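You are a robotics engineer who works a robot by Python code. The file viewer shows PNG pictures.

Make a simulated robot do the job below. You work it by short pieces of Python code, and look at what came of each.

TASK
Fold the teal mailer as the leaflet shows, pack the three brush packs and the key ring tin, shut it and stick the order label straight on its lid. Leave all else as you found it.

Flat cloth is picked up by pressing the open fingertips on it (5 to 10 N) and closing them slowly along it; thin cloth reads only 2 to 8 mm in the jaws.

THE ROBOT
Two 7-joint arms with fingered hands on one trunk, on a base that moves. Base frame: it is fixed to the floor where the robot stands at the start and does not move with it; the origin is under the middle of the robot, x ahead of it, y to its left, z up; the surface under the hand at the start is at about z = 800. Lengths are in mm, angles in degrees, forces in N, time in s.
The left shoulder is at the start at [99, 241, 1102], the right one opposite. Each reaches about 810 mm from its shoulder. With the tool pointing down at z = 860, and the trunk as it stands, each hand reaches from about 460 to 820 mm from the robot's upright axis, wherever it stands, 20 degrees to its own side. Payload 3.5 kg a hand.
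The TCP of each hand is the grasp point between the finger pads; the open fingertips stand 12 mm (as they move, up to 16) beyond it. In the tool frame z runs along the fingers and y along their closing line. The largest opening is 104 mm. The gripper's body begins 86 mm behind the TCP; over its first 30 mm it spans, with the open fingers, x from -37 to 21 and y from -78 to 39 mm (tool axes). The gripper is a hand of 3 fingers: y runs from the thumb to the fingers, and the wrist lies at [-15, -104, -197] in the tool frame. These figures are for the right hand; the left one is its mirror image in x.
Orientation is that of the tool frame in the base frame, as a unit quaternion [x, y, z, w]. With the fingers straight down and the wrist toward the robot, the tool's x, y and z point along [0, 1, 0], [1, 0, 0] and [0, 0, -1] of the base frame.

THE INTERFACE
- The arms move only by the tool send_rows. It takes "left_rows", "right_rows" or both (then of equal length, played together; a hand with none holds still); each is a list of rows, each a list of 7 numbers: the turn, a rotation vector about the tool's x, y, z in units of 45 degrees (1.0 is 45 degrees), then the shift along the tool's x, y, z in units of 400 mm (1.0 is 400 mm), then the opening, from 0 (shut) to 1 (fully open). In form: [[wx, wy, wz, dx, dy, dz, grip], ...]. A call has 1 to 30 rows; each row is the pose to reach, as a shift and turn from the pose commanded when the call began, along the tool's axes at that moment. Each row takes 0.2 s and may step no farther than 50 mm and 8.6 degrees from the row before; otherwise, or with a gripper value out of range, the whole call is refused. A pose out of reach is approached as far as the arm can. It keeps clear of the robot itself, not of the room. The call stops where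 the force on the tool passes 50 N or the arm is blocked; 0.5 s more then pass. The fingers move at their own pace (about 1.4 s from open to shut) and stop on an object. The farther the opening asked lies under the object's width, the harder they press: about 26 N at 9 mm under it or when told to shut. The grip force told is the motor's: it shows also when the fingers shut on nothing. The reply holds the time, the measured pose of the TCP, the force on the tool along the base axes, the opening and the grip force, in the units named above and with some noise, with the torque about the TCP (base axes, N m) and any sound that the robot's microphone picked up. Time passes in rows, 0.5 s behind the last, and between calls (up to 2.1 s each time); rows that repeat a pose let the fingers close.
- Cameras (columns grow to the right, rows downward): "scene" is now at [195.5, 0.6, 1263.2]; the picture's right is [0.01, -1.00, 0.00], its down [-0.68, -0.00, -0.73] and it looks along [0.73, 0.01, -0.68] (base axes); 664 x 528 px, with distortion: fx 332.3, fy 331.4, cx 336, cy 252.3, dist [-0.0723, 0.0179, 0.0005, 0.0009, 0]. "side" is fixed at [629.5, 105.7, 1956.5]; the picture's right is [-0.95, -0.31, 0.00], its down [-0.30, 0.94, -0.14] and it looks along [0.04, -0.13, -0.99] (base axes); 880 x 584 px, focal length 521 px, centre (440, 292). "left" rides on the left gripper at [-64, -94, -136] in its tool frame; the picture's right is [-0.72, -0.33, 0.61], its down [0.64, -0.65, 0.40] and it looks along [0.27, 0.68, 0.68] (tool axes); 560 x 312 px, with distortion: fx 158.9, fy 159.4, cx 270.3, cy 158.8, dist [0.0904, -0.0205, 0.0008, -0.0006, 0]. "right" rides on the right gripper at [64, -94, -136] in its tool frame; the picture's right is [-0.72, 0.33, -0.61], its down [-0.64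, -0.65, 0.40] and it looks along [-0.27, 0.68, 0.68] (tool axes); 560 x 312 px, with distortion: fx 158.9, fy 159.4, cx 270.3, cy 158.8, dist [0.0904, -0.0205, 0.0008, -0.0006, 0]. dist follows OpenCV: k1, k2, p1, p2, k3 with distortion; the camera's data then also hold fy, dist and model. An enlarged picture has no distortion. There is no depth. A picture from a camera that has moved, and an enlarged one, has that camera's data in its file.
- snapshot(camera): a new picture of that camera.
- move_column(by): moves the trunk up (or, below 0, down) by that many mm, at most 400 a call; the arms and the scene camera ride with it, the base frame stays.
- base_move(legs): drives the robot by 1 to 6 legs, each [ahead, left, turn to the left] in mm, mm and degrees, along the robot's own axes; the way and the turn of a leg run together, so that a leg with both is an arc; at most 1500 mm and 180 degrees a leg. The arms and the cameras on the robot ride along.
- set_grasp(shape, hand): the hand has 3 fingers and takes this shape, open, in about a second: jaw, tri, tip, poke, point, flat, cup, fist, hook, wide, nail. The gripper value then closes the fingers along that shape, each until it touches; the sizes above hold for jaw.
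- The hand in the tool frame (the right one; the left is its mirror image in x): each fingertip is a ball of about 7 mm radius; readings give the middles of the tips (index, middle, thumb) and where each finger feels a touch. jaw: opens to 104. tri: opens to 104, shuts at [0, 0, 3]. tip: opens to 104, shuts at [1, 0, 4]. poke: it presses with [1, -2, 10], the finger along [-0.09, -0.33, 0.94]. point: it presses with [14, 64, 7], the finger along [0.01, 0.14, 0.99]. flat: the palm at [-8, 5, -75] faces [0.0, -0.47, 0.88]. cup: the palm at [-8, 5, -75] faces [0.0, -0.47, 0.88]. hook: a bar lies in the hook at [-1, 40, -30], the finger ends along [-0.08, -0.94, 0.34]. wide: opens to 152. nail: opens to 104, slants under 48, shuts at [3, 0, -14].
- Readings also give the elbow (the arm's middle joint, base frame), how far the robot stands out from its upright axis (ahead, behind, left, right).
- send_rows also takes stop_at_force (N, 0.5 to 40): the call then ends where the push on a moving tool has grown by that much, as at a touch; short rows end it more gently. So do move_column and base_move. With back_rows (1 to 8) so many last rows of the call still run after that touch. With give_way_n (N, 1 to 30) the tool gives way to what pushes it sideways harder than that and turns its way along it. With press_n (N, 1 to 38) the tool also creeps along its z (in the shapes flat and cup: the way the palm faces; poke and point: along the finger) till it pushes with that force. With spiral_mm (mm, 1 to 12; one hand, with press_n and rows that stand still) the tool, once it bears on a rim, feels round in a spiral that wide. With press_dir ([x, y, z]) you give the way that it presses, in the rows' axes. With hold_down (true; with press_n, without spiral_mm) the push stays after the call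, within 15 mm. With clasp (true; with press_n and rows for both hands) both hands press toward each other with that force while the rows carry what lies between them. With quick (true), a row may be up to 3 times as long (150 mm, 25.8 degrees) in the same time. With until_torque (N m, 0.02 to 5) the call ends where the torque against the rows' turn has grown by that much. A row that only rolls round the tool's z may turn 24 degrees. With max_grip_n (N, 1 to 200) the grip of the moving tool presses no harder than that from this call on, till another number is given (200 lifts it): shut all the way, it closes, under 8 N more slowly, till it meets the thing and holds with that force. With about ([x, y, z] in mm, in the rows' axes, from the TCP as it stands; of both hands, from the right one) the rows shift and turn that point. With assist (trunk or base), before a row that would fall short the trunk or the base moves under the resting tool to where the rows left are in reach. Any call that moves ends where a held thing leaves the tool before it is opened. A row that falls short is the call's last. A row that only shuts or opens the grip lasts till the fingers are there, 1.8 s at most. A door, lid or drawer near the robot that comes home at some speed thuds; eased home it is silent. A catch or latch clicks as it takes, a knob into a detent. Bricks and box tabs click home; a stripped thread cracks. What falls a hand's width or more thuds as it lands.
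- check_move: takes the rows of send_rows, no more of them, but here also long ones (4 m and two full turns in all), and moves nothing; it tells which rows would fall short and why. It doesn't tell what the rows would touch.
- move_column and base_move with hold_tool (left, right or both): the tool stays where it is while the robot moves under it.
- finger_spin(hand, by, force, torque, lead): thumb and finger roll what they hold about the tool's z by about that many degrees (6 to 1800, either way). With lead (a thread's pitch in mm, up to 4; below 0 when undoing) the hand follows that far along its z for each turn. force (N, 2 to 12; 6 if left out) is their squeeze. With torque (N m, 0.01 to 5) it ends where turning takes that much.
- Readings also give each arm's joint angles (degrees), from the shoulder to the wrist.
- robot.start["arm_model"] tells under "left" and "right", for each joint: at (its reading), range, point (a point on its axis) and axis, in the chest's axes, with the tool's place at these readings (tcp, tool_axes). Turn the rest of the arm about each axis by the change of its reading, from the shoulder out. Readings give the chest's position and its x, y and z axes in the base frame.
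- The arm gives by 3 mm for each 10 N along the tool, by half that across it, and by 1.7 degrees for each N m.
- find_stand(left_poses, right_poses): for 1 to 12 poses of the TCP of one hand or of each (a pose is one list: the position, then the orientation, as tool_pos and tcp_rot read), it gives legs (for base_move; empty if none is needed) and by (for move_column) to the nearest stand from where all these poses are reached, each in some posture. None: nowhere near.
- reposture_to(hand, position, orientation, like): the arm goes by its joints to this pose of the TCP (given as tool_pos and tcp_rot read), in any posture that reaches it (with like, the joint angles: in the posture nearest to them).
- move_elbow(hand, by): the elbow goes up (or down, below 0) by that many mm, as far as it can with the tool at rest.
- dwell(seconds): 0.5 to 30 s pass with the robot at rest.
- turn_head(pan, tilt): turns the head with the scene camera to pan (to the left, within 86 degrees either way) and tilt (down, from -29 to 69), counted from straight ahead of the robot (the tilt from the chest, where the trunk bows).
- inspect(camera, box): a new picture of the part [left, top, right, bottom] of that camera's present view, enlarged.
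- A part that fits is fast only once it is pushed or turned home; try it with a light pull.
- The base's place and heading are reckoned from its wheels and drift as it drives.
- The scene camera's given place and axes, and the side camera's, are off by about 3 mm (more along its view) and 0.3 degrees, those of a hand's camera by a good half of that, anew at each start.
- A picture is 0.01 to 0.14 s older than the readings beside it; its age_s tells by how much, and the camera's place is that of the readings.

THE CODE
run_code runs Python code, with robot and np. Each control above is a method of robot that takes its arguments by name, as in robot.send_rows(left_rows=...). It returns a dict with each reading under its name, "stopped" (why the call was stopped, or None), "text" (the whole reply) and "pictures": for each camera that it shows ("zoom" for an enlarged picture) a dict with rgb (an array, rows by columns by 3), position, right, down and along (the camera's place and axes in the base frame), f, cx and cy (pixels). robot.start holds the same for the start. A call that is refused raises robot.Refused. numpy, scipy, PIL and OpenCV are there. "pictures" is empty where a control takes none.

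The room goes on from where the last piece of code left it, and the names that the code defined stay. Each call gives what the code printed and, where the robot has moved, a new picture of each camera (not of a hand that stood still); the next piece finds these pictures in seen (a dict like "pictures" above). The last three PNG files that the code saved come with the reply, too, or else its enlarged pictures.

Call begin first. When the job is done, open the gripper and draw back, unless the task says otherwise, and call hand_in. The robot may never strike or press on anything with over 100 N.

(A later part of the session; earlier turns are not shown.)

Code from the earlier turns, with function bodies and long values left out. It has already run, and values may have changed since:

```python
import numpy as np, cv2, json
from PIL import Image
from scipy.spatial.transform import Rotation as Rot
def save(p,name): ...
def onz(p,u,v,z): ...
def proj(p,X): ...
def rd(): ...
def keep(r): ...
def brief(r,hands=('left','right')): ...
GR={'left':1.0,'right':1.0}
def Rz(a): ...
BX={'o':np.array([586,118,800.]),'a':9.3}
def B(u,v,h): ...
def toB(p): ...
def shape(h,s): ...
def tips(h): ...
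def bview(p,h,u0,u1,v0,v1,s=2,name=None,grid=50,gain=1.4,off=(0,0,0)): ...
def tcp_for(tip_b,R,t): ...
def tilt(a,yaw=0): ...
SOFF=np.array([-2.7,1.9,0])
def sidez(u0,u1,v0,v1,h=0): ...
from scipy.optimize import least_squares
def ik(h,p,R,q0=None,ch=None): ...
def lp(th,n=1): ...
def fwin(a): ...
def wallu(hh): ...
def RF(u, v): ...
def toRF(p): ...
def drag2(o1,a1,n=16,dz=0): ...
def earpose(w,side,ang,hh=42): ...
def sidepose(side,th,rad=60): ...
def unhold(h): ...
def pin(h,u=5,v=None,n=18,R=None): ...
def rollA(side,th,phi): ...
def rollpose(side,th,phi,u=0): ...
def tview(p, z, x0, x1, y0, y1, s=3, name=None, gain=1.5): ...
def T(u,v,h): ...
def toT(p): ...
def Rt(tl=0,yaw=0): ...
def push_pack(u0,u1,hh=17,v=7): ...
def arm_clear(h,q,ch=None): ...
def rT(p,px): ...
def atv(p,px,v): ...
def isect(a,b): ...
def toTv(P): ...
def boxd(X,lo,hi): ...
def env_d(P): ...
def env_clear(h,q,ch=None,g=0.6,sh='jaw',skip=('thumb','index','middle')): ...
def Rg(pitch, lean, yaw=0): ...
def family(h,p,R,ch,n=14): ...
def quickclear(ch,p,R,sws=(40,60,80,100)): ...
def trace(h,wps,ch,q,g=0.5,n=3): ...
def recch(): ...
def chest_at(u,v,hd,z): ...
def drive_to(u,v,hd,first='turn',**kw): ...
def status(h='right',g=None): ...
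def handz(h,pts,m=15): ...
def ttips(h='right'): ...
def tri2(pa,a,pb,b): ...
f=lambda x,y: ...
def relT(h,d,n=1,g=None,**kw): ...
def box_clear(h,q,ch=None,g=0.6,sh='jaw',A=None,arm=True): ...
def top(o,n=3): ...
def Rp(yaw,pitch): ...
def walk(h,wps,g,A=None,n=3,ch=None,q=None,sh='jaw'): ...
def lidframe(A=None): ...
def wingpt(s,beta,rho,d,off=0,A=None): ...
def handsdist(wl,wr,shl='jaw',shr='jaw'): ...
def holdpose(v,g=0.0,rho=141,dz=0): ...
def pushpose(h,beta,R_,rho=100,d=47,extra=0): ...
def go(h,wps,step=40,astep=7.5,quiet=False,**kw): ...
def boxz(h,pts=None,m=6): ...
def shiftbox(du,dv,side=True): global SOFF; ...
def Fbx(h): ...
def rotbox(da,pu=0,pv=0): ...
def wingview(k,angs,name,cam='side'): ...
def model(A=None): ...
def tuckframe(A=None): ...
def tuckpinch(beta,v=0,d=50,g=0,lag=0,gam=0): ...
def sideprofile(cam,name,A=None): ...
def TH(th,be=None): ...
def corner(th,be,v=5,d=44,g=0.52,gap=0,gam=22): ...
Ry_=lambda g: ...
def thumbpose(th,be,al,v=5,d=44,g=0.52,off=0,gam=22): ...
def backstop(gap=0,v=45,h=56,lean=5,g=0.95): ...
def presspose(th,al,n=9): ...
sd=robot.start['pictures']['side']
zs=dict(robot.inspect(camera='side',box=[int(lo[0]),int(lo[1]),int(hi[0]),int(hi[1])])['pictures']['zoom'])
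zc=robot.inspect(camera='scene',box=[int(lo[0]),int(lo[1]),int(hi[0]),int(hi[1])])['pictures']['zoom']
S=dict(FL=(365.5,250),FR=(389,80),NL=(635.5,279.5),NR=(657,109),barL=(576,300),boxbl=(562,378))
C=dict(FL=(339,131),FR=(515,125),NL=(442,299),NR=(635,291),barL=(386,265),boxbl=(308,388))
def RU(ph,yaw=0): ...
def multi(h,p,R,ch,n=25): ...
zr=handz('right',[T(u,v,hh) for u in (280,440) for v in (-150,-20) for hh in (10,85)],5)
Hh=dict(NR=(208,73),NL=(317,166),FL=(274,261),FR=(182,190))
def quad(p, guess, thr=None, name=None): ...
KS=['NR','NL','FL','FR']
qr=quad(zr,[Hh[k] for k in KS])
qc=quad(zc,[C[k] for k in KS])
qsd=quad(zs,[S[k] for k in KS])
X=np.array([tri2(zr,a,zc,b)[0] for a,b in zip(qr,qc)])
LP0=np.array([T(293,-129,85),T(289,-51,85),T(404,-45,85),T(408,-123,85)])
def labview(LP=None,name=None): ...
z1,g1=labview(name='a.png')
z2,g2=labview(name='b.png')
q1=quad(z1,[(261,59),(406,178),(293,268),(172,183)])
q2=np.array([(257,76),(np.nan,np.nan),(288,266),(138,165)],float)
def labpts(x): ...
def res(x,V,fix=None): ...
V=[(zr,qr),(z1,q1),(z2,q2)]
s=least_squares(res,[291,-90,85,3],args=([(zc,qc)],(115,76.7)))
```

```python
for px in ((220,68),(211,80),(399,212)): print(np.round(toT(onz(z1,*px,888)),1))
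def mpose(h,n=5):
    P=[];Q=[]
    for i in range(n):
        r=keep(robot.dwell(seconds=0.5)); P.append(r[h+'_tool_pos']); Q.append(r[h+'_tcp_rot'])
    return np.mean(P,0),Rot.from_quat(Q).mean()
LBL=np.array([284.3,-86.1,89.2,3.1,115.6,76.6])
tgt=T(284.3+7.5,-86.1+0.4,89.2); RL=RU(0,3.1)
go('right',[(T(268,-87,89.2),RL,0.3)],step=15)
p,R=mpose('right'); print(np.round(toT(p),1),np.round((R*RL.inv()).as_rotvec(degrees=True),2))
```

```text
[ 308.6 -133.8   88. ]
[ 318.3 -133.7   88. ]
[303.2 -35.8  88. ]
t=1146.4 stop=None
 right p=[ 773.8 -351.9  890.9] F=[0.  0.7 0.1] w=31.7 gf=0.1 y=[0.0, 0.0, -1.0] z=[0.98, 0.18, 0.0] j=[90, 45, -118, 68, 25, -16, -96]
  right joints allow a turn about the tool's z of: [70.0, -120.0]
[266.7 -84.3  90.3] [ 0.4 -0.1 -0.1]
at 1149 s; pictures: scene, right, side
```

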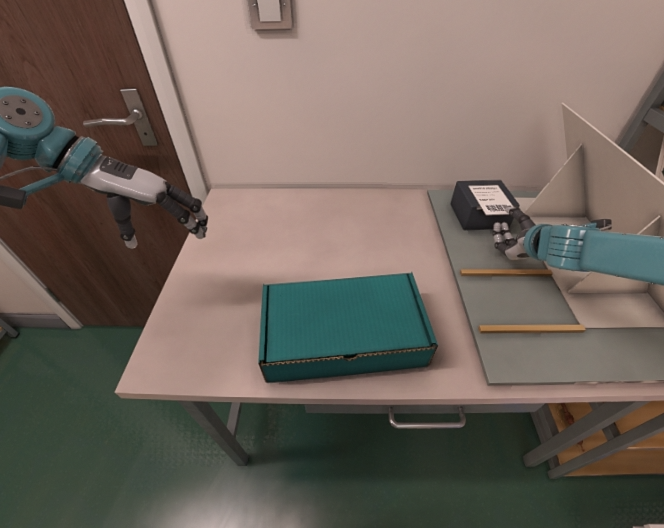

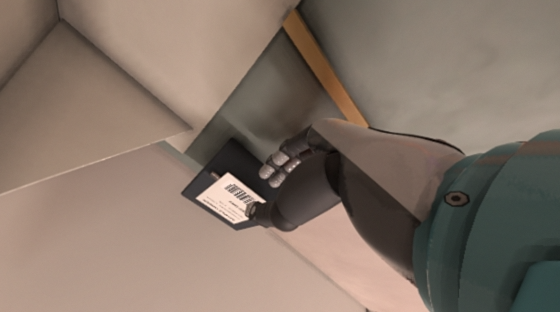

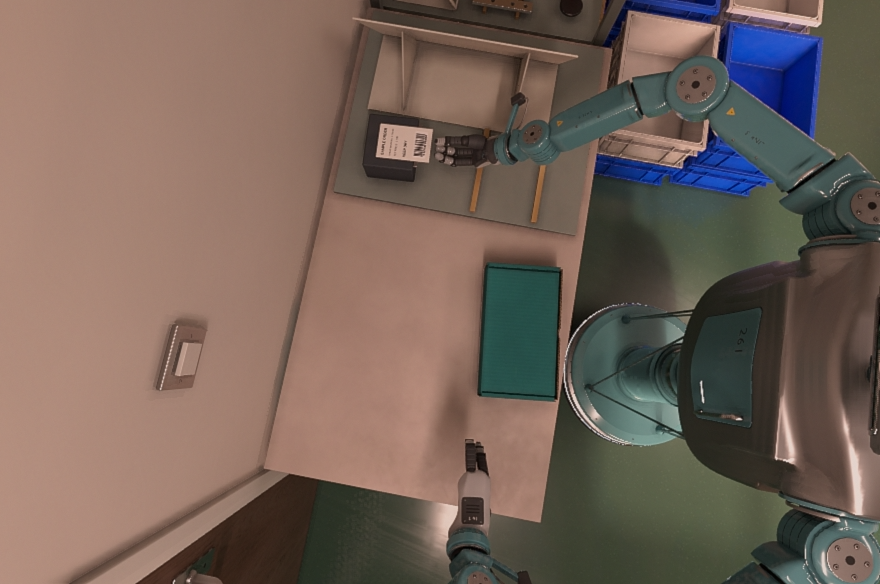

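```python
r=relT('right',[24.6,-1.4,-1.1],4,stop_at_force=4); brief(r,('right',))
p,R=mpose('right',4); print(np.round(toT(p),1),np.round((R*RL.inv()).as_rotvec(degrees=True),2),ttips('right'))
LP0=labpts(LBL)
z3,g3=labview(LP0,name='a.png')
c=proj(sd,[T(u,v,hh) for u in (230,430) for v in (-130,-20) for hh in (60,100)])
lo=c.min(0);hi=c.max(0)
zs3=dict(robot.inspect(camera='side',box=[int(lo[0]),int(lo[1]),int(hi[0]),int(hi[1])])['pictures']['zoom']); zs3['position']=np.array(zs3['position'])-SOFF; save(zs3,'b.png')
```

```text
t=1150.5 stop=None
 right p=[ 801.  -348.8  889.2] F=[ 0.2  0.9 -0.4] w=31.7 gf=0.0 y=[0.0, 0.01, -1.0] z=[0.98, 0.18, 0.0] j=[92, 38, -125, 58, 33, -10, -97]
  right joints allow a turn about the tool's z of: [50.0, -100.0]
[292.4 -86.1  89.1] [ 0.4 -0.1 -0.1] [[297.5 -91.4  66.2]
 [295.7 -74.5  67.4]
 [295.3 -86.2 113. ]]
at 1152 s; pictures: scene, right, side, a.png, b.png
```

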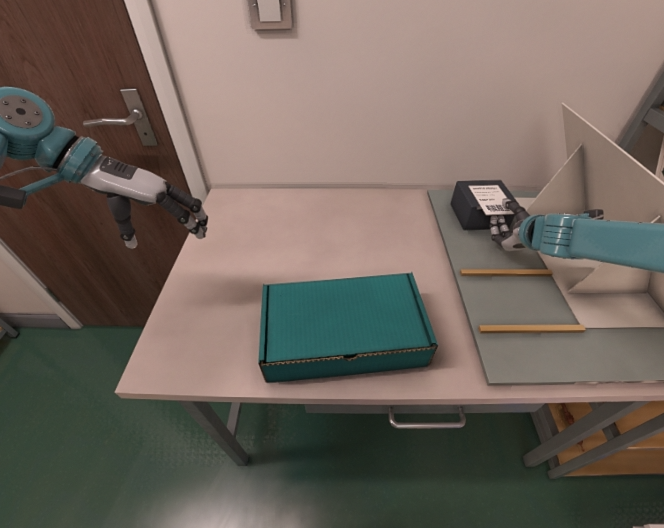

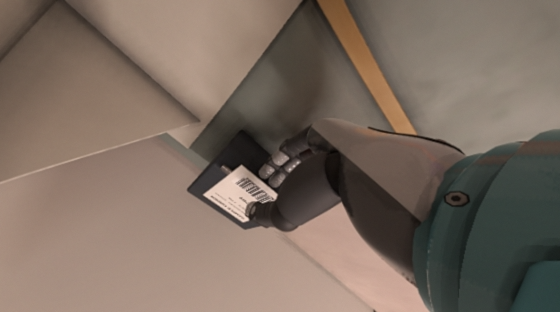

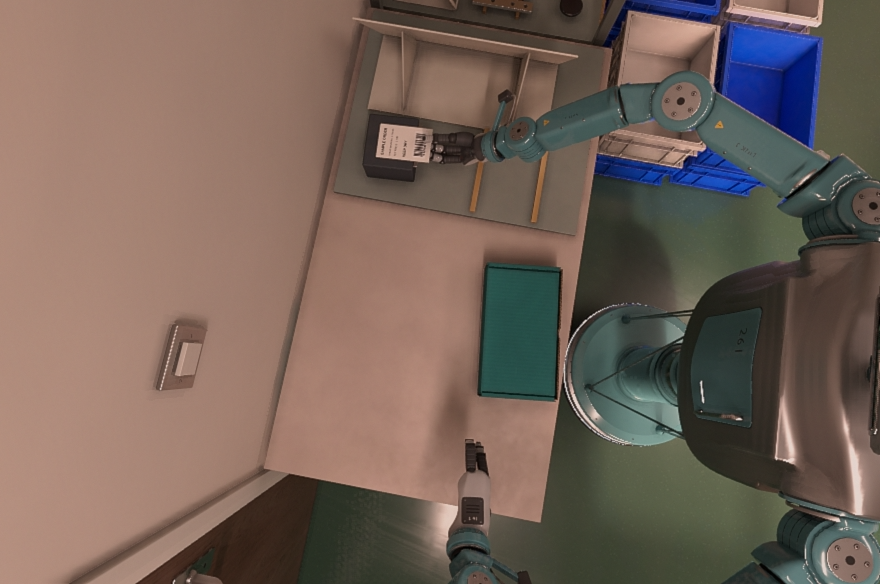

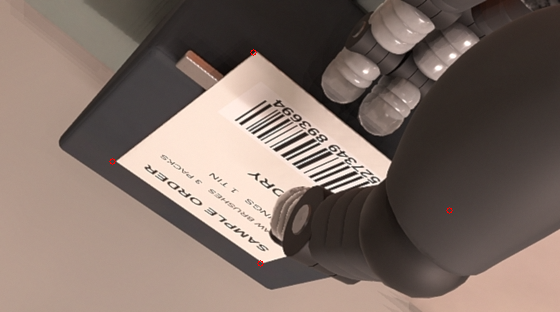

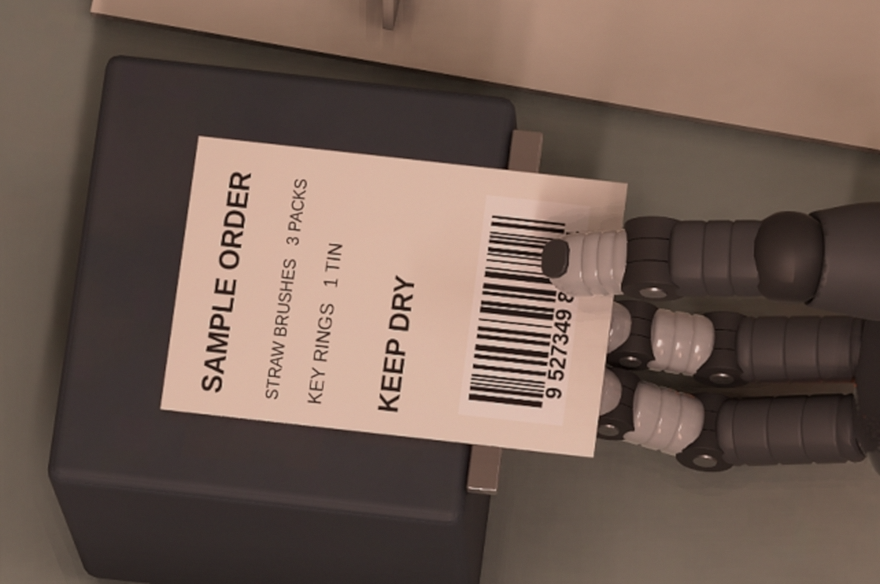

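```python
def grip(h,gs,**kw):
    rows=[[0,0,0,0,0,0,float(g)] for g in gs]; GR[h]=float(gs[-1])
    r=keep(robot.send_rows(**{h+'_rows':rows},**kw)); print('w',r[h+'_gripper_width'],'gf',r[h+'_grasp_force'],'F',r[h+'_wrist_force'],r.get(h+'_mean force'),'touch',r.get(h+'_touch'),r['stopped']); return r
r=grip('right',[0.24,0.18,0.13,0.09,0.09])
z4,g4=labview(LP0,name='a.png')
r=grip('right',[0.05,0.03,0.0,0,0,0],max_grip_n=14)
z5,g5=labview(LP0,name='b.png'); print(r['text'])
```

```text
w 7.8 gf 2.6 F [0.4, 0.3, -0.8] [-0.16, -0.18, 0.16] touch None None
w 2.9 gf 14.4 F [-0.9, 0.3, -0.9] [0.07, 0.02, -0.04] touch [[6.0, 0.8, 1.9], [-11.9, 2.7, 1.4], [0.7, 0.6, 1.8]] None
t: 1156.8
left_tool_pos: [521.9, 265.9, 997.3]
left_tcp_rot: [0.99, 0.134, 0.001, 0.041]
left_wrist_force: [0.8, 0.5, -0.2]
left_mean force: [-0.05, 0.05, -0.01]
left_ft_torque: [-0.01, 0.03, 0.02]
left_gripper_width: 95.0
left_grasp_force: 0.0
left_shape: jaw
left_fingertips: [[-5.1, 55.9, 3.8], [10.7, 55.7, 3.8], [-0.9, -57.0, 2.5]]
left_joint angles: [90.3, 52.2, -78.4, 73.0, 121.4, -74.9, -65.3]
left_elbow: [228.2, 418.6, 1171.1]
right_tool_pos: [800.9, -348.8, 889.0]
right_tcp_rot: [-0.541, 0.455, -0.452, 0.545]
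right_wrist_force: [-0.9, 0.3, -0.9]
right_mean force: [0.07, 0.02, -0.04]
right_ft_torque: [-0.02, -0.03, 0.0]
right_gripper_width: 2.9
right_grasp_force: 14.4
right_shape: jaw
right_fingertips: [[6.0, 5.4, 3.5], [-12.0, 8.1, 2.8], [0.2, -4.0, 1.9]]
right_touch: [[6.0, 0.8, 1.9], [-11.9, 2.7, 1.4], [0.7, 0.6, 1.8]]
right_joint angles: [91.6, 37.9, -124.7, 57.9, 32.9, -10.2, -96.9]
right_elbow: [380.1, -438.1, 1146.1]
right joints allow a turn about the tool's z of: [50.0, -100.0]
trunk travel left (down, up): [-287.0, 467.0]
robot x, y, heading: [14.2, -68.7, 6.8]
stands out: [762.0, 240.0, 527.0, 480.0]
chest position: [62.1, -64.2, 1193.8]
chest axes: [[0.983, 0.1211, -0.1378], [-0.1222, 0.9925, 0.0], [0.1367, 0.0168, 0.9905]]
head pan, tilt: [-0.1, 45.0]
at 1157 s; pictures: scene, right, side, a.png, b.png
```

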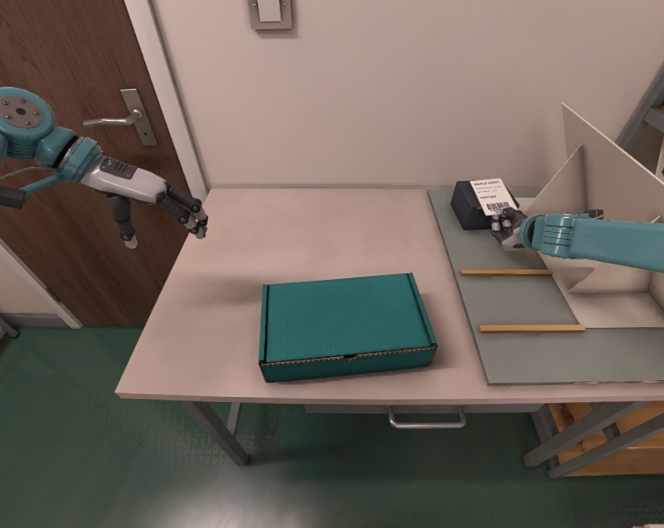

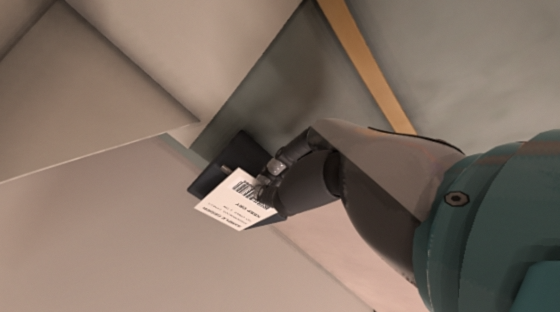

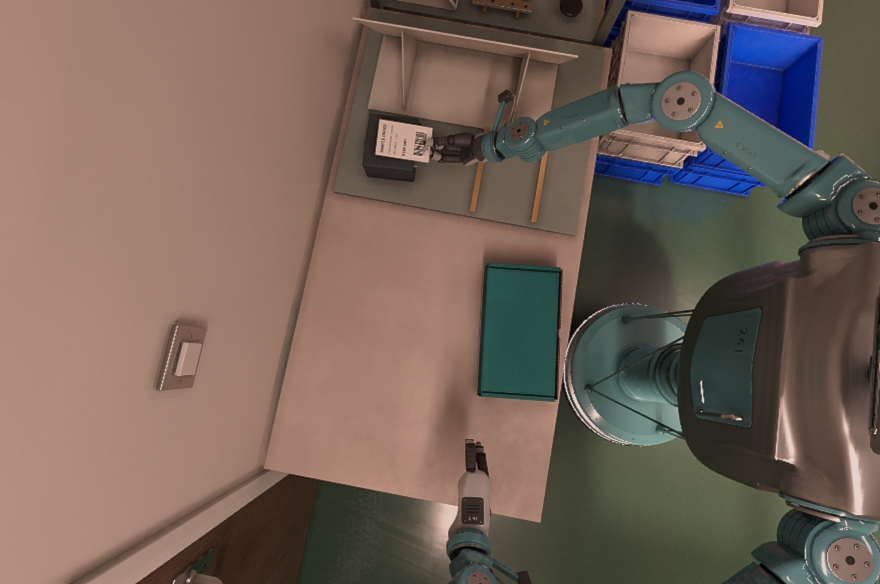

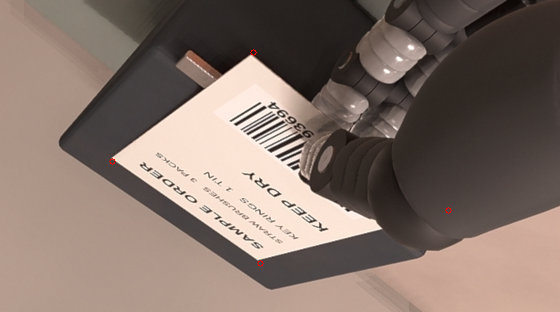

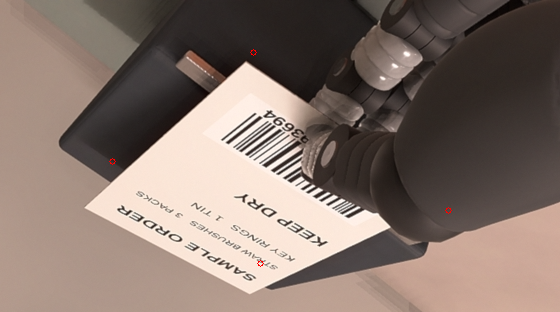

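```python
r=relT('right',[-8,0,14],3,stop_at_force=4); brief(r,('right',))
r=relT('right',[-50,10,40],5,stop_at_force=4); brief(r,('right',))
robot.dwell(seconds=0.6)
p,R=mpose('right',3)
LPg=np.array([p+R.apply(a) for a in ([39,0,-8],[-39,0,-8],[-39,-20,106],[39,-25,106])])
z6,g6=labview(LPg,name='a.png')
c=proj(sd,LPg); lo=c.min(0)-14;hi=c.max(0)+14
zs6=dict(robot.inspect(camera='side',box=[int(lo[0]),int(lo[1]),int(hi[0]),int(hi[1])])['pictures']['zoom']); zs6['position']=np.array(zs6['position'])-SOFF; save(zs6,'b.png')
sc=robot.snapshot(camera='scene')['pictures']['scene']; c=proj(sc,LPg); lo=c.min(0)-14;hi=c.max(0)+14
zc6=robot.inspect(camera='scene',box=[int(lo[0]),int(lo[1]),int(hi[0]),int(hi[1])])['pictures']['zoom']; save(zc6,'c.png')
```

```text
t=1158.0 stop=None
 right p=[ 793.4 -349.9  903.5] F=[ 0.  -0.3 -0.4] w=2.9 gf=13.8 y=[0.0, 0.01, -1.0] z=[0.98, 0.18, 0.0] j=[94, 41, -125, 64, 32, -13, -97]
  right joints allow a turn about the tool's z of: [60.0, -110.0]
t=1161.0 stop=None
 right p=[ 743.5 -347.1  944.6] F=[ 0.4 -0.3 -0.5] w=2.9 gf=14.4 y=[0.0, 0.01, -1.0] z=[0.98, 0.18, 0.0] j=[101, 52, -123, 86, 28, -25, -97]
  right joints allow a turn about the tool's z of: [300.0, -170.0]
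at 1163 s; pictures: scene, right, side, a.png, b.png, c.png
```

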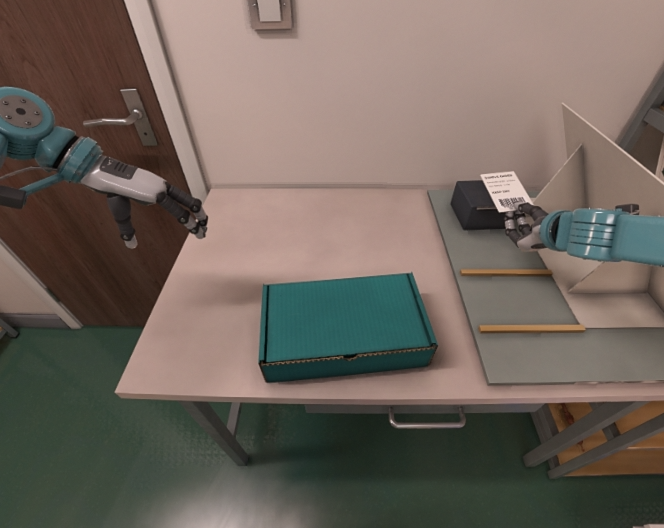

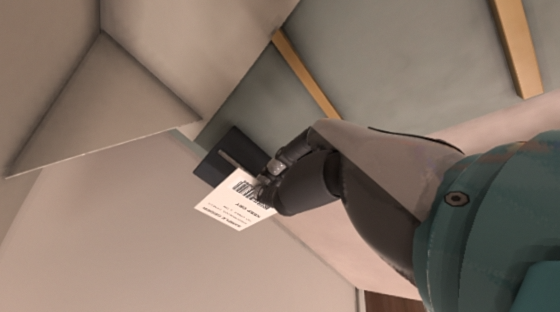

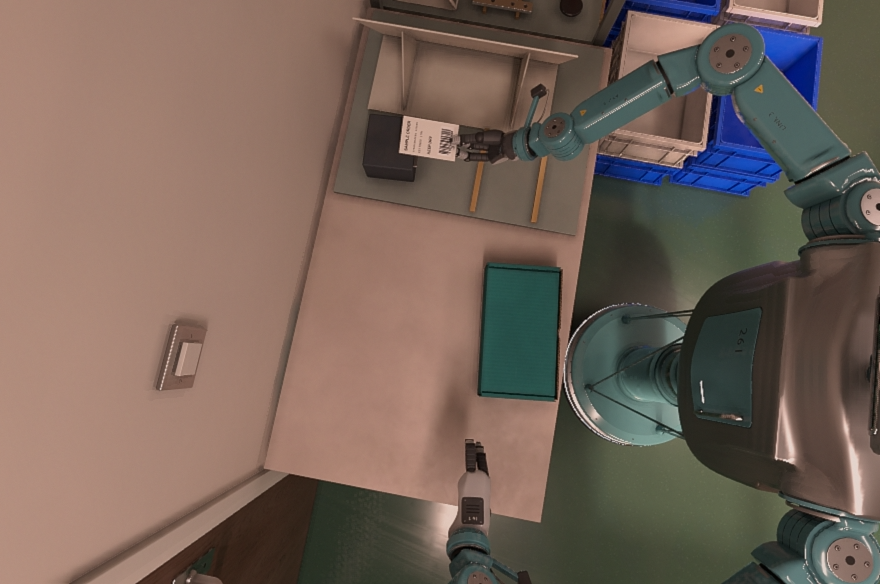

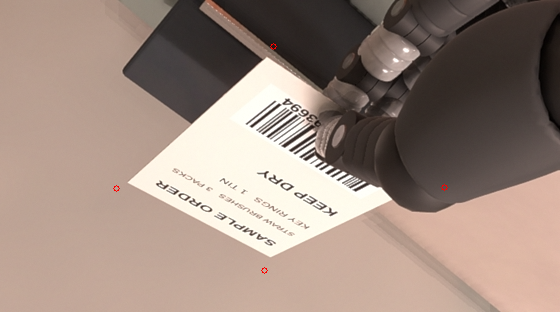

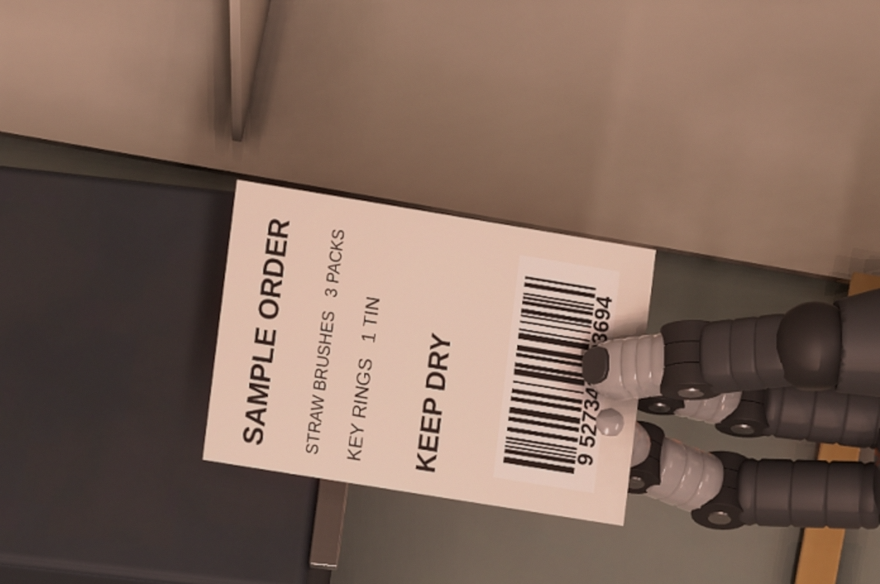

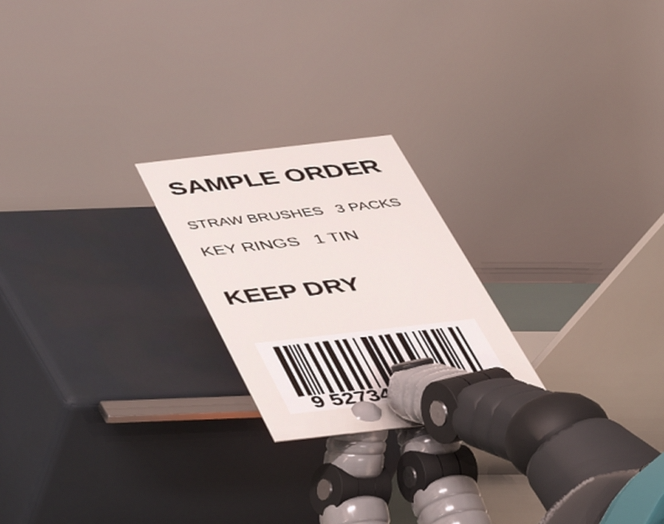

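```python
LL,LW=115.3,76.6
# label frame: origin near-end centre, x along length, y left, z up
LC=np.array([[0,-LW/2,0],[0,LW/2,0],[LL,LW/2,0],[LL,-LW/2,0]])
Rt0=Rot.from_matrix(np.array([[0,-1,0],[0,0,-1],[1,0,0]],float))  # label axes in the tool frame (nominal)
def labtool(x): return np.array(x[:3]),Rt0*Rot.from_rotvec(np.radians(x[3:6]))
def labworld(x,p,R):
    t,Q=labtool(x); return p+R.apply(t+Q.apply(LC))
def edge_pts(p,a,b,inner,t0=0.08,t1=0.92,n=25,w=5):
    from scipy.ndimage import map_coordinates
    g=cv2.cvtColor(np.ascontiguousarray(p['rgb']),cv2.COLOR_RGB2GRAY).astype(np.float32)
    a=np.array(a,float);b=np.array(b,float); d=(b-a)/np.linalg.norm(b-a); nn=np.array([-d[1],d[0]])
    if nn@(np.array(inner)-a)<0: nn=-nn
    P=[]
    for t in np.linspace(t0,t1,n):
        s=np.arange(-w,w+.01,0.25); X=a+(b-a)*t+s[:,None]*nn
        v=map_coordinates(g,[X[:,1],X[:,0]],order=1,mode='nearest'); dv=np.convolve(np.gradient(v),np.ones(5)/5,'same'); j=np.argmax(dv)
        if dv[j]>0.8: P.append(X[j])
    return np.array(P)
def edgeres(z,Pw,E):
    c=proj(z,Pw); out=[]
    for i,P in E.items():
        a,b=c[i],c[(i+1)%4]; d=(b-a)/np.linalg.norm(b-a); out.append((P-a)@np.array([-d[1],d[0]]))
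    return np.concatenate(out)
# corner order NR,NL,FL,FR ; edge i from corner i to i+1
Eh={0:edge_pts(z6,(267,58),(318,93),(250,170)),1:edge_pts(z6,(392,201),(271,257),(250,170)),2:edge_pts(z6,(271,257),(128,182),(250,170)),3:edge_pts(z6,(128,182),(267,58),(250,170))}
Es={0:np.vstack([edge_pts(zs6,(656,249),(648,320),(430,350)),edge_pts(zs6,(629,485),(624,525),(430,350))]),1:edge_pts(zs6,(624,525),(203,460),(430,350)),2:edge_pts(zs6,(203,460),(237,180),(430,350)),3:edge_pts(zs6,(237,180),(656,249),(430,350))}
Ec={0:edge_pts(zc6,(385,429),(274,441),(320,270)),1:edge_pts(zc6,(274,441),(135,164),(320,270)),2:edge_pts(zc6,(135,164),(391,135),(320,270)),3:edge_pts(zc6,(391,135),(545,388),(320,270))}
p6,R6=p,R
def rs(x,use):
    Pw=labworld(x,p6,R6); o=[]
    if 'h' in use: o.append(edgeres(z6,Pw,Eh))
    if 'c' in use: o.append(edgeres(zc6,Pw+x[6:9],Ec)); 
    if 's' in use:
        cc=Pw.mean(0); o.append(edgeres(zs6,cc+Rz(x[12]).apply(Pw-cc)+x[9:12],Es))
    o.append(x[6:]*0.02); return np.concatenate(o)
for use in ('h','hc','hcs'):
    s=least_squares(rs,np.r_[0,0,-8,0,-10,0,np.zeros(7)],args=(use,),loss='soft_l1',f_scale=0.5); print(use,np.round(s.x,1),np.round(s.fun.std(),2))
XL=s.x[:6].copy(); print(np.round([toT(a) for a in labworld(XL,p6,R6)],1))
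```

```text
h [ 0.8  0.4 -6.8 -5.6 -8.5  0.6  0.   0.   0.   0.   0.   0.   0. ] 0.13
hc [ 1.  -0.4 -8.1 -6.  -8.3  0.4 -3.  -2.8  0.2  0.   0.   0.   0. ] 0.24
hcs [  1.1  -0.4  -8.2  -6.2  -8.4   0.4  -1.9  -3.2  -0.5   6.    4.8 -10.5   0.8] 0.26
[[ 229.5 -116.8  148.9]
 [ 225.5  -40.7  141.1]
 [ 339.3  -32.9  158. ]
 [ 343.3 -109.   165.8]]
at 1163 s; pictures: none, as the robot has not moved
```

```python
BXold=dict(BX)
# scene view: box turned +0.65 deg, centre v -3.7 ; scene bias (-4,-3)
rotbox(0.65,0,0)
shiftbox(-3,-0.7)
print(BX)
ACL=TH(183.3,90)
o,er,nin=lidframe(ACL); print(o,er,nin)
def lidh(u): return 79.5-(77-u)*np.tan(np.radians(3.3))
def labpose(tl,up=0,uc=2,vc=-19,yaw=0,g=0.0):
    # label's far edge at its final place (+up), near end raised by tl degrees
    uf=uc+LL/2; Ql=Rz(BX['a']+yaw)*Rot.from_rotvec([0,np.radians(tl),0])
    o_=B(uf,vc,lidh(uf)+up)-Ql.apply([LL,0,0])
    t,Q=labtool(XL); R_=Ql*Q.inv(); return (o_-R_.apply(t),R_,g)
for tl in (13,15,17,19):
    w=labpose(tl); q,e=ik('right',w[0],w[1],[100,45,-110,120,50,-80,-100])
    print(tl,np.round(toB(w[0]),1),np.round(q).astype(int).tolist(),round(e,1),top(box_clear('right',q,None,0.0,'jaw',ACL)),top(box_clear('right',q,None,0.07,'jaw',ACL)))
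wpl=[(T(170,60,200),RU(12,4),0.0),labpose(17,70),labpose(17,25)]
walk('right',wpl,0.0,ACL)
```

```text
{'o': array([495.6, -22.3, 800. ]), 'a': 13.0}
[77.4  0.  78. ] [-1.   0.  -0.1] [ 0.1  0.  -1. ]
13 [-45.2 -17.9 101.1] [87, 19, -106, 124, 38, -84, -69] 0.0 [('middle/F', 0), ('middle/T', 7), ('middle/lid', 7)] [('middle/F', -1), ('middle/T', 5), ('middle/lid', 5)]
15 [-44.3 -17.9 104.8] [89, 19, -105, 124, 42, -83, -70] 0.0 [('middle/F', 5), ('middle/lid', 12), ('middle/T', 12)] [('middle/F', 4), ('middle/T', 9), ('middle/lid', 9)]
17 [-43.3 -17.9 108.4] [90, 19, -104, 123, 46, -82, -72] 0.0 [('middle/F', 10), ('middle/lid', 16), ('middle/T', 16)] [('middle/F', 8), ('middle/T', 14), ('middle/lid', 14)]
19 [-42.2 -17.9 112. ] [91, 19, -104, 122, 50, -81, -73] 0.0 [('middle/F', 15), ('middle/lid', 21), ('middle/T', 21)] [('middle/F', 13), ('middle/lid', 18), ('middle/T', 18)]
[214. -31. 163.] d431 e0 [91, 55, -101, 96, 39, -41, -115] [('cam/board', 82), ('fa/board', 108), ('palm/table', 126)]
[192.  14. 182.] d405 e0 [90, 53, -94, 103, 43, -54, -117] [('cam/board', 129), ('fa/board', 138), ('middle/SR', 138)]
[170.  60. 200.] d387 e0 [92, 49, -92, 108, 48, -64, -115] [('middle/SR', 116), ('middle/K', 117), ('middle/lid', 122)]
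[110. 125. 193.] d347 e0 [93, 43, -93, 118, 49, -75, -102] [('middle/SR', 86), ('middle/wR', 88), ('middle/lid', 88)]
[ 49. 189. 186.] d321 e0 [99, 33, -99, 125, 54, -80, -86] [('middle/lid', 86), ('index/lid', 94), ('middle/F', 96)]
[-11. 254. 178.] d313 e0 [105, 19, -103, 126, 60, -80, -70] [('middle/F', 80), ('middle/T', 85), ('middle/lid', 85)]
[-11. 254. 163.] d315 e0 [103, 19, -104, 126, 57, -80, -69] [('middle/F', 65), ('middle/T', 71), ('middle/lid', 71)]
[-11. 254. 148.] d318 e0 [100, 19, -105, 125, 54, -81, -69] [('middle/F', 50), ('middle/T', 56), ('middle/lid', 56)]
[-11. 254. 133.] d321 e0 [96, 19, -105, 125, 51, -81, -70] [('middle/F', 35), ('middle/T', 41), ('middle/lid', 41)]
at 1163 s; pictures: none, as the robot has not moved
```

```python
wpl=[(T(170,60,200),RU(12,4),0.0),labpose(15,70),labpose(15,25)]
r=go('right',wpl,step=25,astep=5)
p,R=mpose('right',4); LW_=labworld(XL,p,R); print(np.round([toB(a) for a in LW_],1)); status()
z7=handz('right',np.vstack([LW_,[B(78,-140,80),B(78,60,80),B(-80,-140,80)]]),6); 
def mark(z,P,name,col=(255,0,0)):
    im=np.ascontiguousarray(z['rgb']).copy()
    for a in proj(z,P): cv2.circle(im,(int(round(a[0])),int(round(a[1]))),3,col,1)
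    Image.fromarray(im).save(name)
mark(z7,np.vstack([LW_,[B(77.5,-127.5,79.5),B(-70.5,-127.5,71),B(77.5,0,79.5),B(77.5,127.5,79.5)]]),'a.png')
zs7=sidez(-110,110,-170,170,120); bview(zs7,78,-100,100,-160,160,s=3,name='b.png')
```

```text
t=1167.5 stop=None
 right p=[455.4 -49.  928.8] F=[ 0.3 -0.1 -0.7] w=2.9 gf=14.0 y=[-0.41, 0.01, -0.91] z=[0.89, 0.2, -0.4] j=[105, 15, -115, 125, 51, -74, -61]
  right joints allow a turn about the tool's z of: [230.0, -100.0]
[[-52.7 -56.5 133. ]
 [-52.6  20.1 132.6]
 [ 58.7  19.9 102.6]
 [ 58.7 -56.7 102.9]]
TCP [-12.8 254.5 129.2] el [-89.  -4. 418.] j [106, 15, -115, 125, 51, -74, -61] F [0.2 0.2 0.9] [('middle/table', 95), ('index/table', 103), ('thumb/table', 117), ('palm/table', 123)]
at 1170 s; pictures: scene, right, side, a.png, b.png
```

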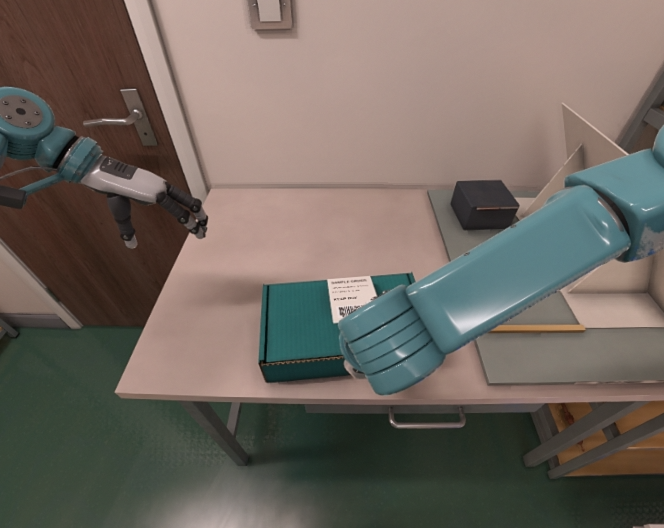

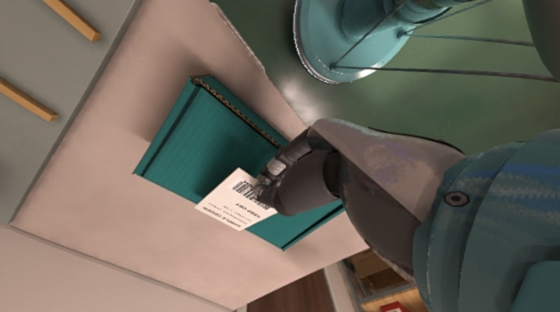

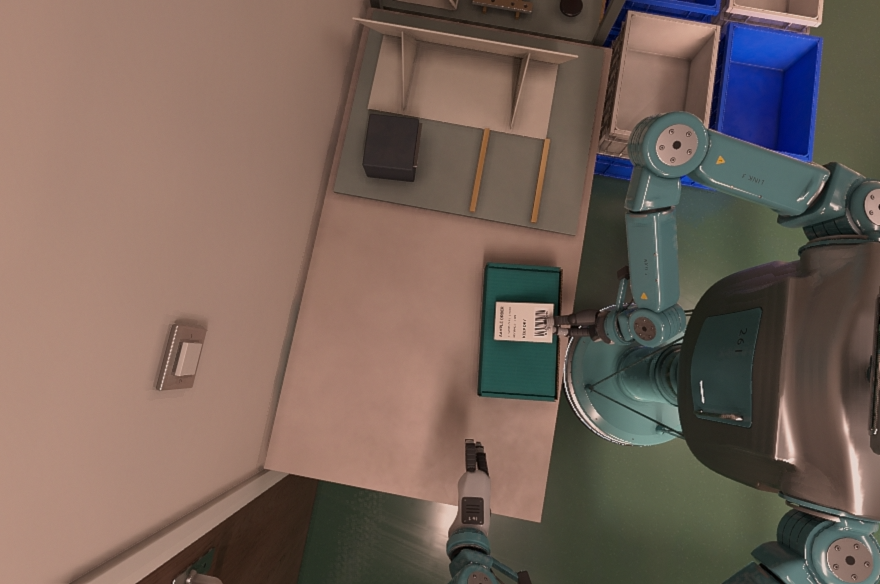

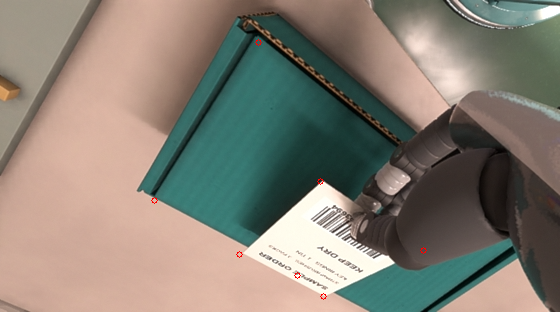

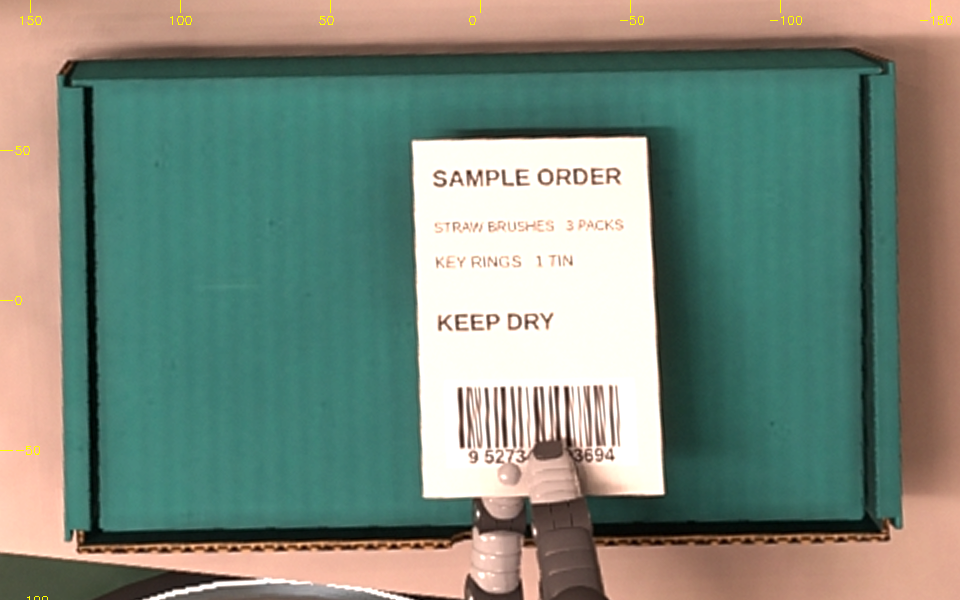

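```python
save(zs7,'a.png')
# side: corners read from the rectified view (plane h=78), re-projected to their true heights
cam=toB(zs7['position']); print('cam',cam)
def unrect(px,py,h,h0=78,s=3,u1=100,v1=160):
    P=np.array([u1-py/s,v1-px/s,h0]); return cam+(P-cam)*(cam[2]-h)/(cam[2]-h0)
lab=np.array([unrect(664.5,495,133),unrect(423,498,133),unrect(412,140,103),unrect(647,136.5,103)]); print(np.round(lab,1))
lid=np.array([unrect(866,516,71),unrect(101,529,71),unrect(93,86,79.5),unrect(860,74,79.5)]); print(np.round(lid,1))
for nm,Q in (('lab',lab),('lid',lid)):
    d=(Q[2]+Q[3]-Q[0]-Q[1])/2; e=(Q[1]+Q[2]-Q[0]-Q[3])/2; print(nm,np.round(Q.mean(0),1),'ang long %.2f across %.2f'%(np.degrees(np.arctan2(d[1],d[0])),np.degrees(np.arctan2(-e[0],e[1]))))
im=bview(z7,78,-100,100,-160,160,s=3,name='b.png')
```

```text
cam [ 160.    87.3 1156.5]
[[-53.5 -53.9 133. ]
 [-54.5  22.5 133. ]
 [ 55.8  24.2 103. ]
 [ 56.9 -52.4 103. ]]
[[ -73.5 -130.1   71. ]
 [ -77.9  126.6   71. ]
 [  71.5  128.9   79.5]
 [  75.5 -126.4   79.5]]
lab [  1.2 -14.9 118. ] ang long 0.84 across 0.78
lid [-1.1 -0.2 75.2] ang long 1.16 across 0.94
at 1170 s; pictures: a.png, b.png
```

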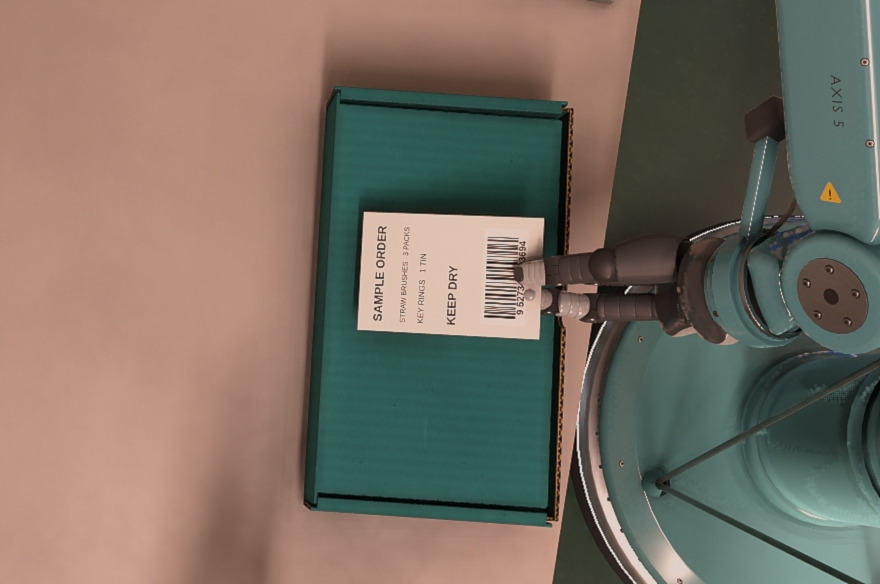

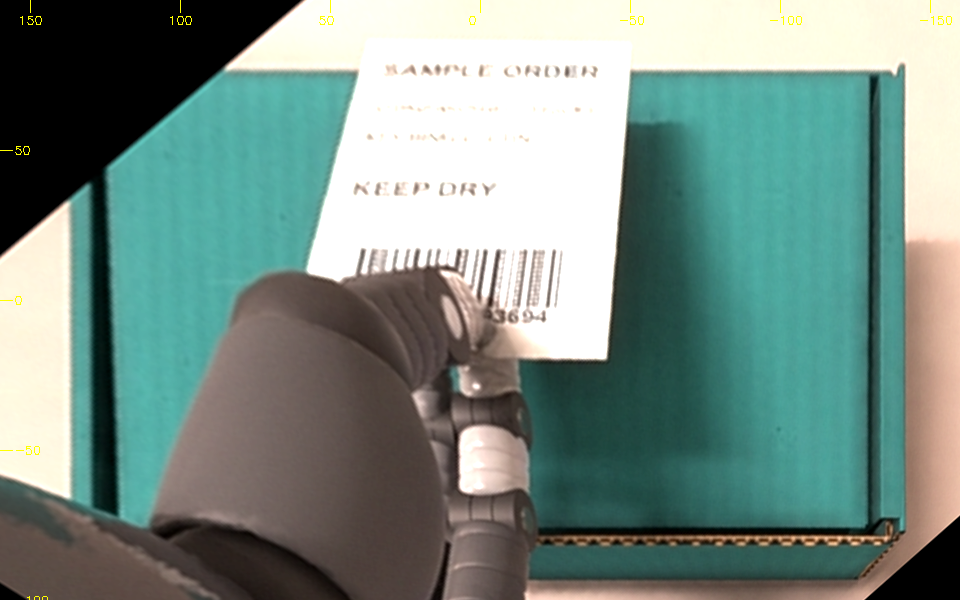

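```python
r=shape('left','poke'); print(rd()['left_fingertips'],GR)
RLf=tilt(0,-80)
def lpoke(u,v,h,R_=None):
    R_=RLf if R_ is None else R_
    return (tcp_for([u,v,h],R_,np.array(rd()['left_fingertips'][0])),R_,GR['left'])
wl=[lpoke(55,110,170),lpoke(50,-20,150)]
walk('left',wl,GR['left'],ACL,sh='poke')
```

```text
[[-0.9, 6.1, 5.2], [8.7, -3.5, -45.3], [-11.0, 2.3, -38.9]] {'left': 1.0, 'right': 0.0}
[ 86. 505. 190.] d474 e0 [85, 50, -72, 82, 112, -70, -52] [('index/SL', 131), ('index/K', 132), ('index/lid', 137)]
[ 80. 451. 183.] d456 e0 [84, 45, -72, 89, 103, -67, -39] [('index/K', 100), ('index/SL', 100), ('index/lid', 103)]
[ 73. 397. 175.] d445 e0 [84, 39, -74, 92, 95, -64, -26] [('index/lid', 88), ('index/wL', 88), ('index/K', 90)]
[ 76. 354. 169.] d453 e0 [84, 33, -74, 89, 91, -63, -22] [('index/lid', 81), ('index/K', 84), ('index/wL', 95)]
[ 79. 311. 162.] d465 e0 [84, 26, -76, 86, 88, -62, -19] [('index/lid', 74), ('index/K', 78), ('middle/lid', 99)]
[ 81. 267. 155.] d480 e0 [85, 19, -77, 80, 86, -60, -16] [('index/lid', 68), ('index/K', 72), ('middle/lid', 92)]
at 1171 s; pictures: scene, left, side
```

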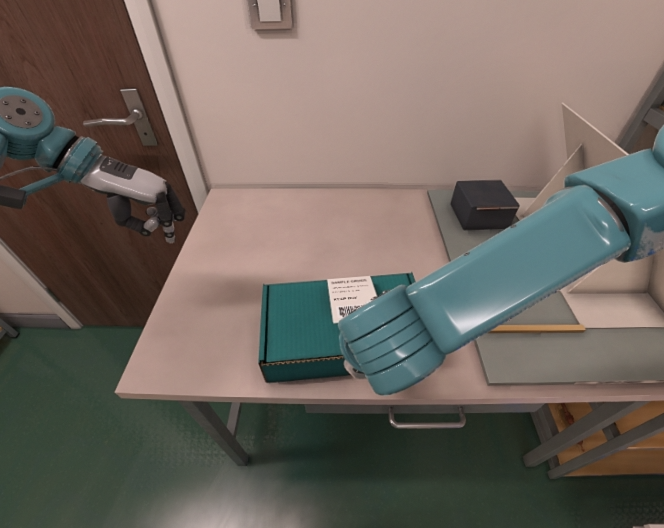

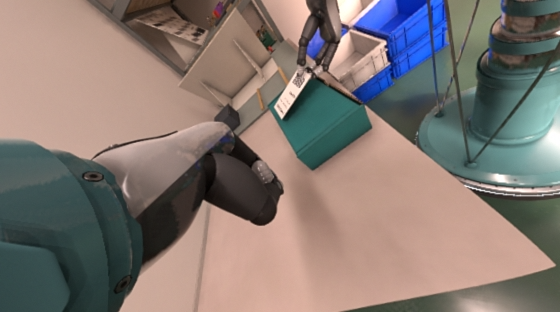

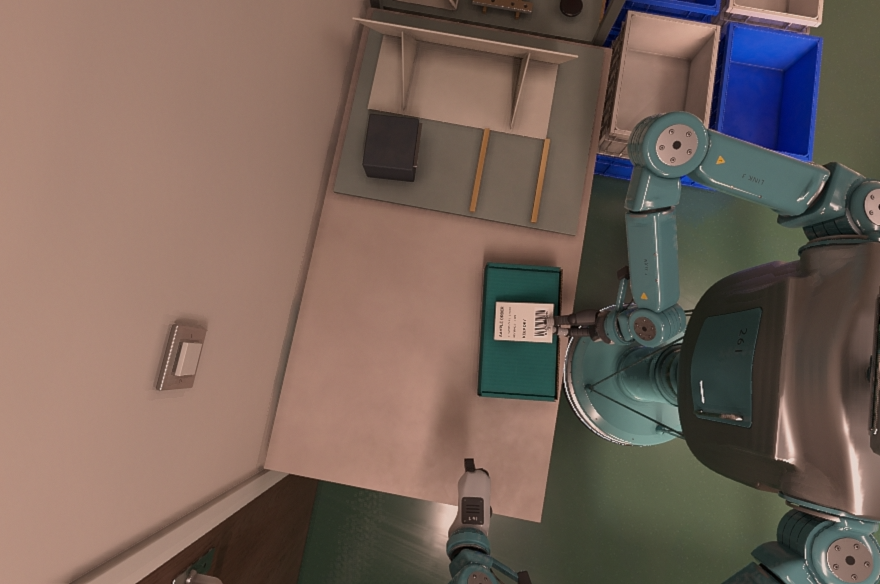

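```python
wr=labpose(15,0,2,-23,0.15)
print('hands',handsdist(lpoke(50,-22,88),wr,'poke','jaw'),handsdist(wl[1],labpose(15,25,2,-23),'poke','jaw'))
go('left',wl,step=30)
pm,Rm_=mpose('right',3)
w=labpose(15,6,2,-23,0.15)
# shift from the mean measured pose, to avoid reading noise
def goexact(h,w,n=4,**kw):
    pm,Rm_=mpose(h,4); rows=[]
    dv=Rm_.inv().apply(w[0]-pm)/400; rv=(Rm_.inv()*w[1]).as_rotvec(degrees=True)/45
    rows=[[float(x) for x in np.r_[rv*(i+1)/n,dv*(i+1)/n]]+[GR[h]] for i in range(n)]
    r=keep(robot.send_rows(**{h+'_rows':rows},**kw)); brief(r,(h,)); return r
goexact('right',w,5)
p,R=mpose('right',4); LW_=labworld(XL,p,R); print(np.round([toB(a) for a in LW_],1)); print(tips('left'))
zl=handz('left',np.vstack([LW_,[B(78,-100,80),B(78,60,80),B(-80,-100,80)]]),6); mark(zl,LW_,'a.png')
z8=handz('right',LW_,12); mark(z8,LW_,'b.png')
```

```text
hands 59.274500294139585 73.1270151232784
t=1173.9 stop=None
 left p=[549.7 -25.7 956.2] F=[-0.3  0.5  0.3] w=0.0 gf=0.0 y=[0.39, -0.92, 0.0] z=[0.0, 0.0, -1.0] j=[93, 19, -90, 79, 96, -52, -18]
  left joints allow a turn about the tool's z of: [50.0, -150.0]
t=1178.7 stop=None
 right p=[456.2 -52.2 910.2] F=[-0.3  0.   0.5] w=1.5 gf=14.1 y=[-0.41, 0.02, -0.91] z=[0.89, 0.21, -0.4] j=[103, 15, -117, 124, 47, -72, -60]
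  right joints allow a turn about the tool's z of: [230.0, -100.0]
[[-52.7 -59.7 113.5]
 [-52.9  16.9 114. ]
 [ 58.4  17.4  83.9]
 [ 58.6 -59.2  83.5]]
[[ 49.9 -13.5 154. ]
 [ 60.4  -9.6 204.1]
 [ 45.9 -13.9 197.1]]
at 1181 s; pictures: scene, right, left, side, a.png, b.png
```

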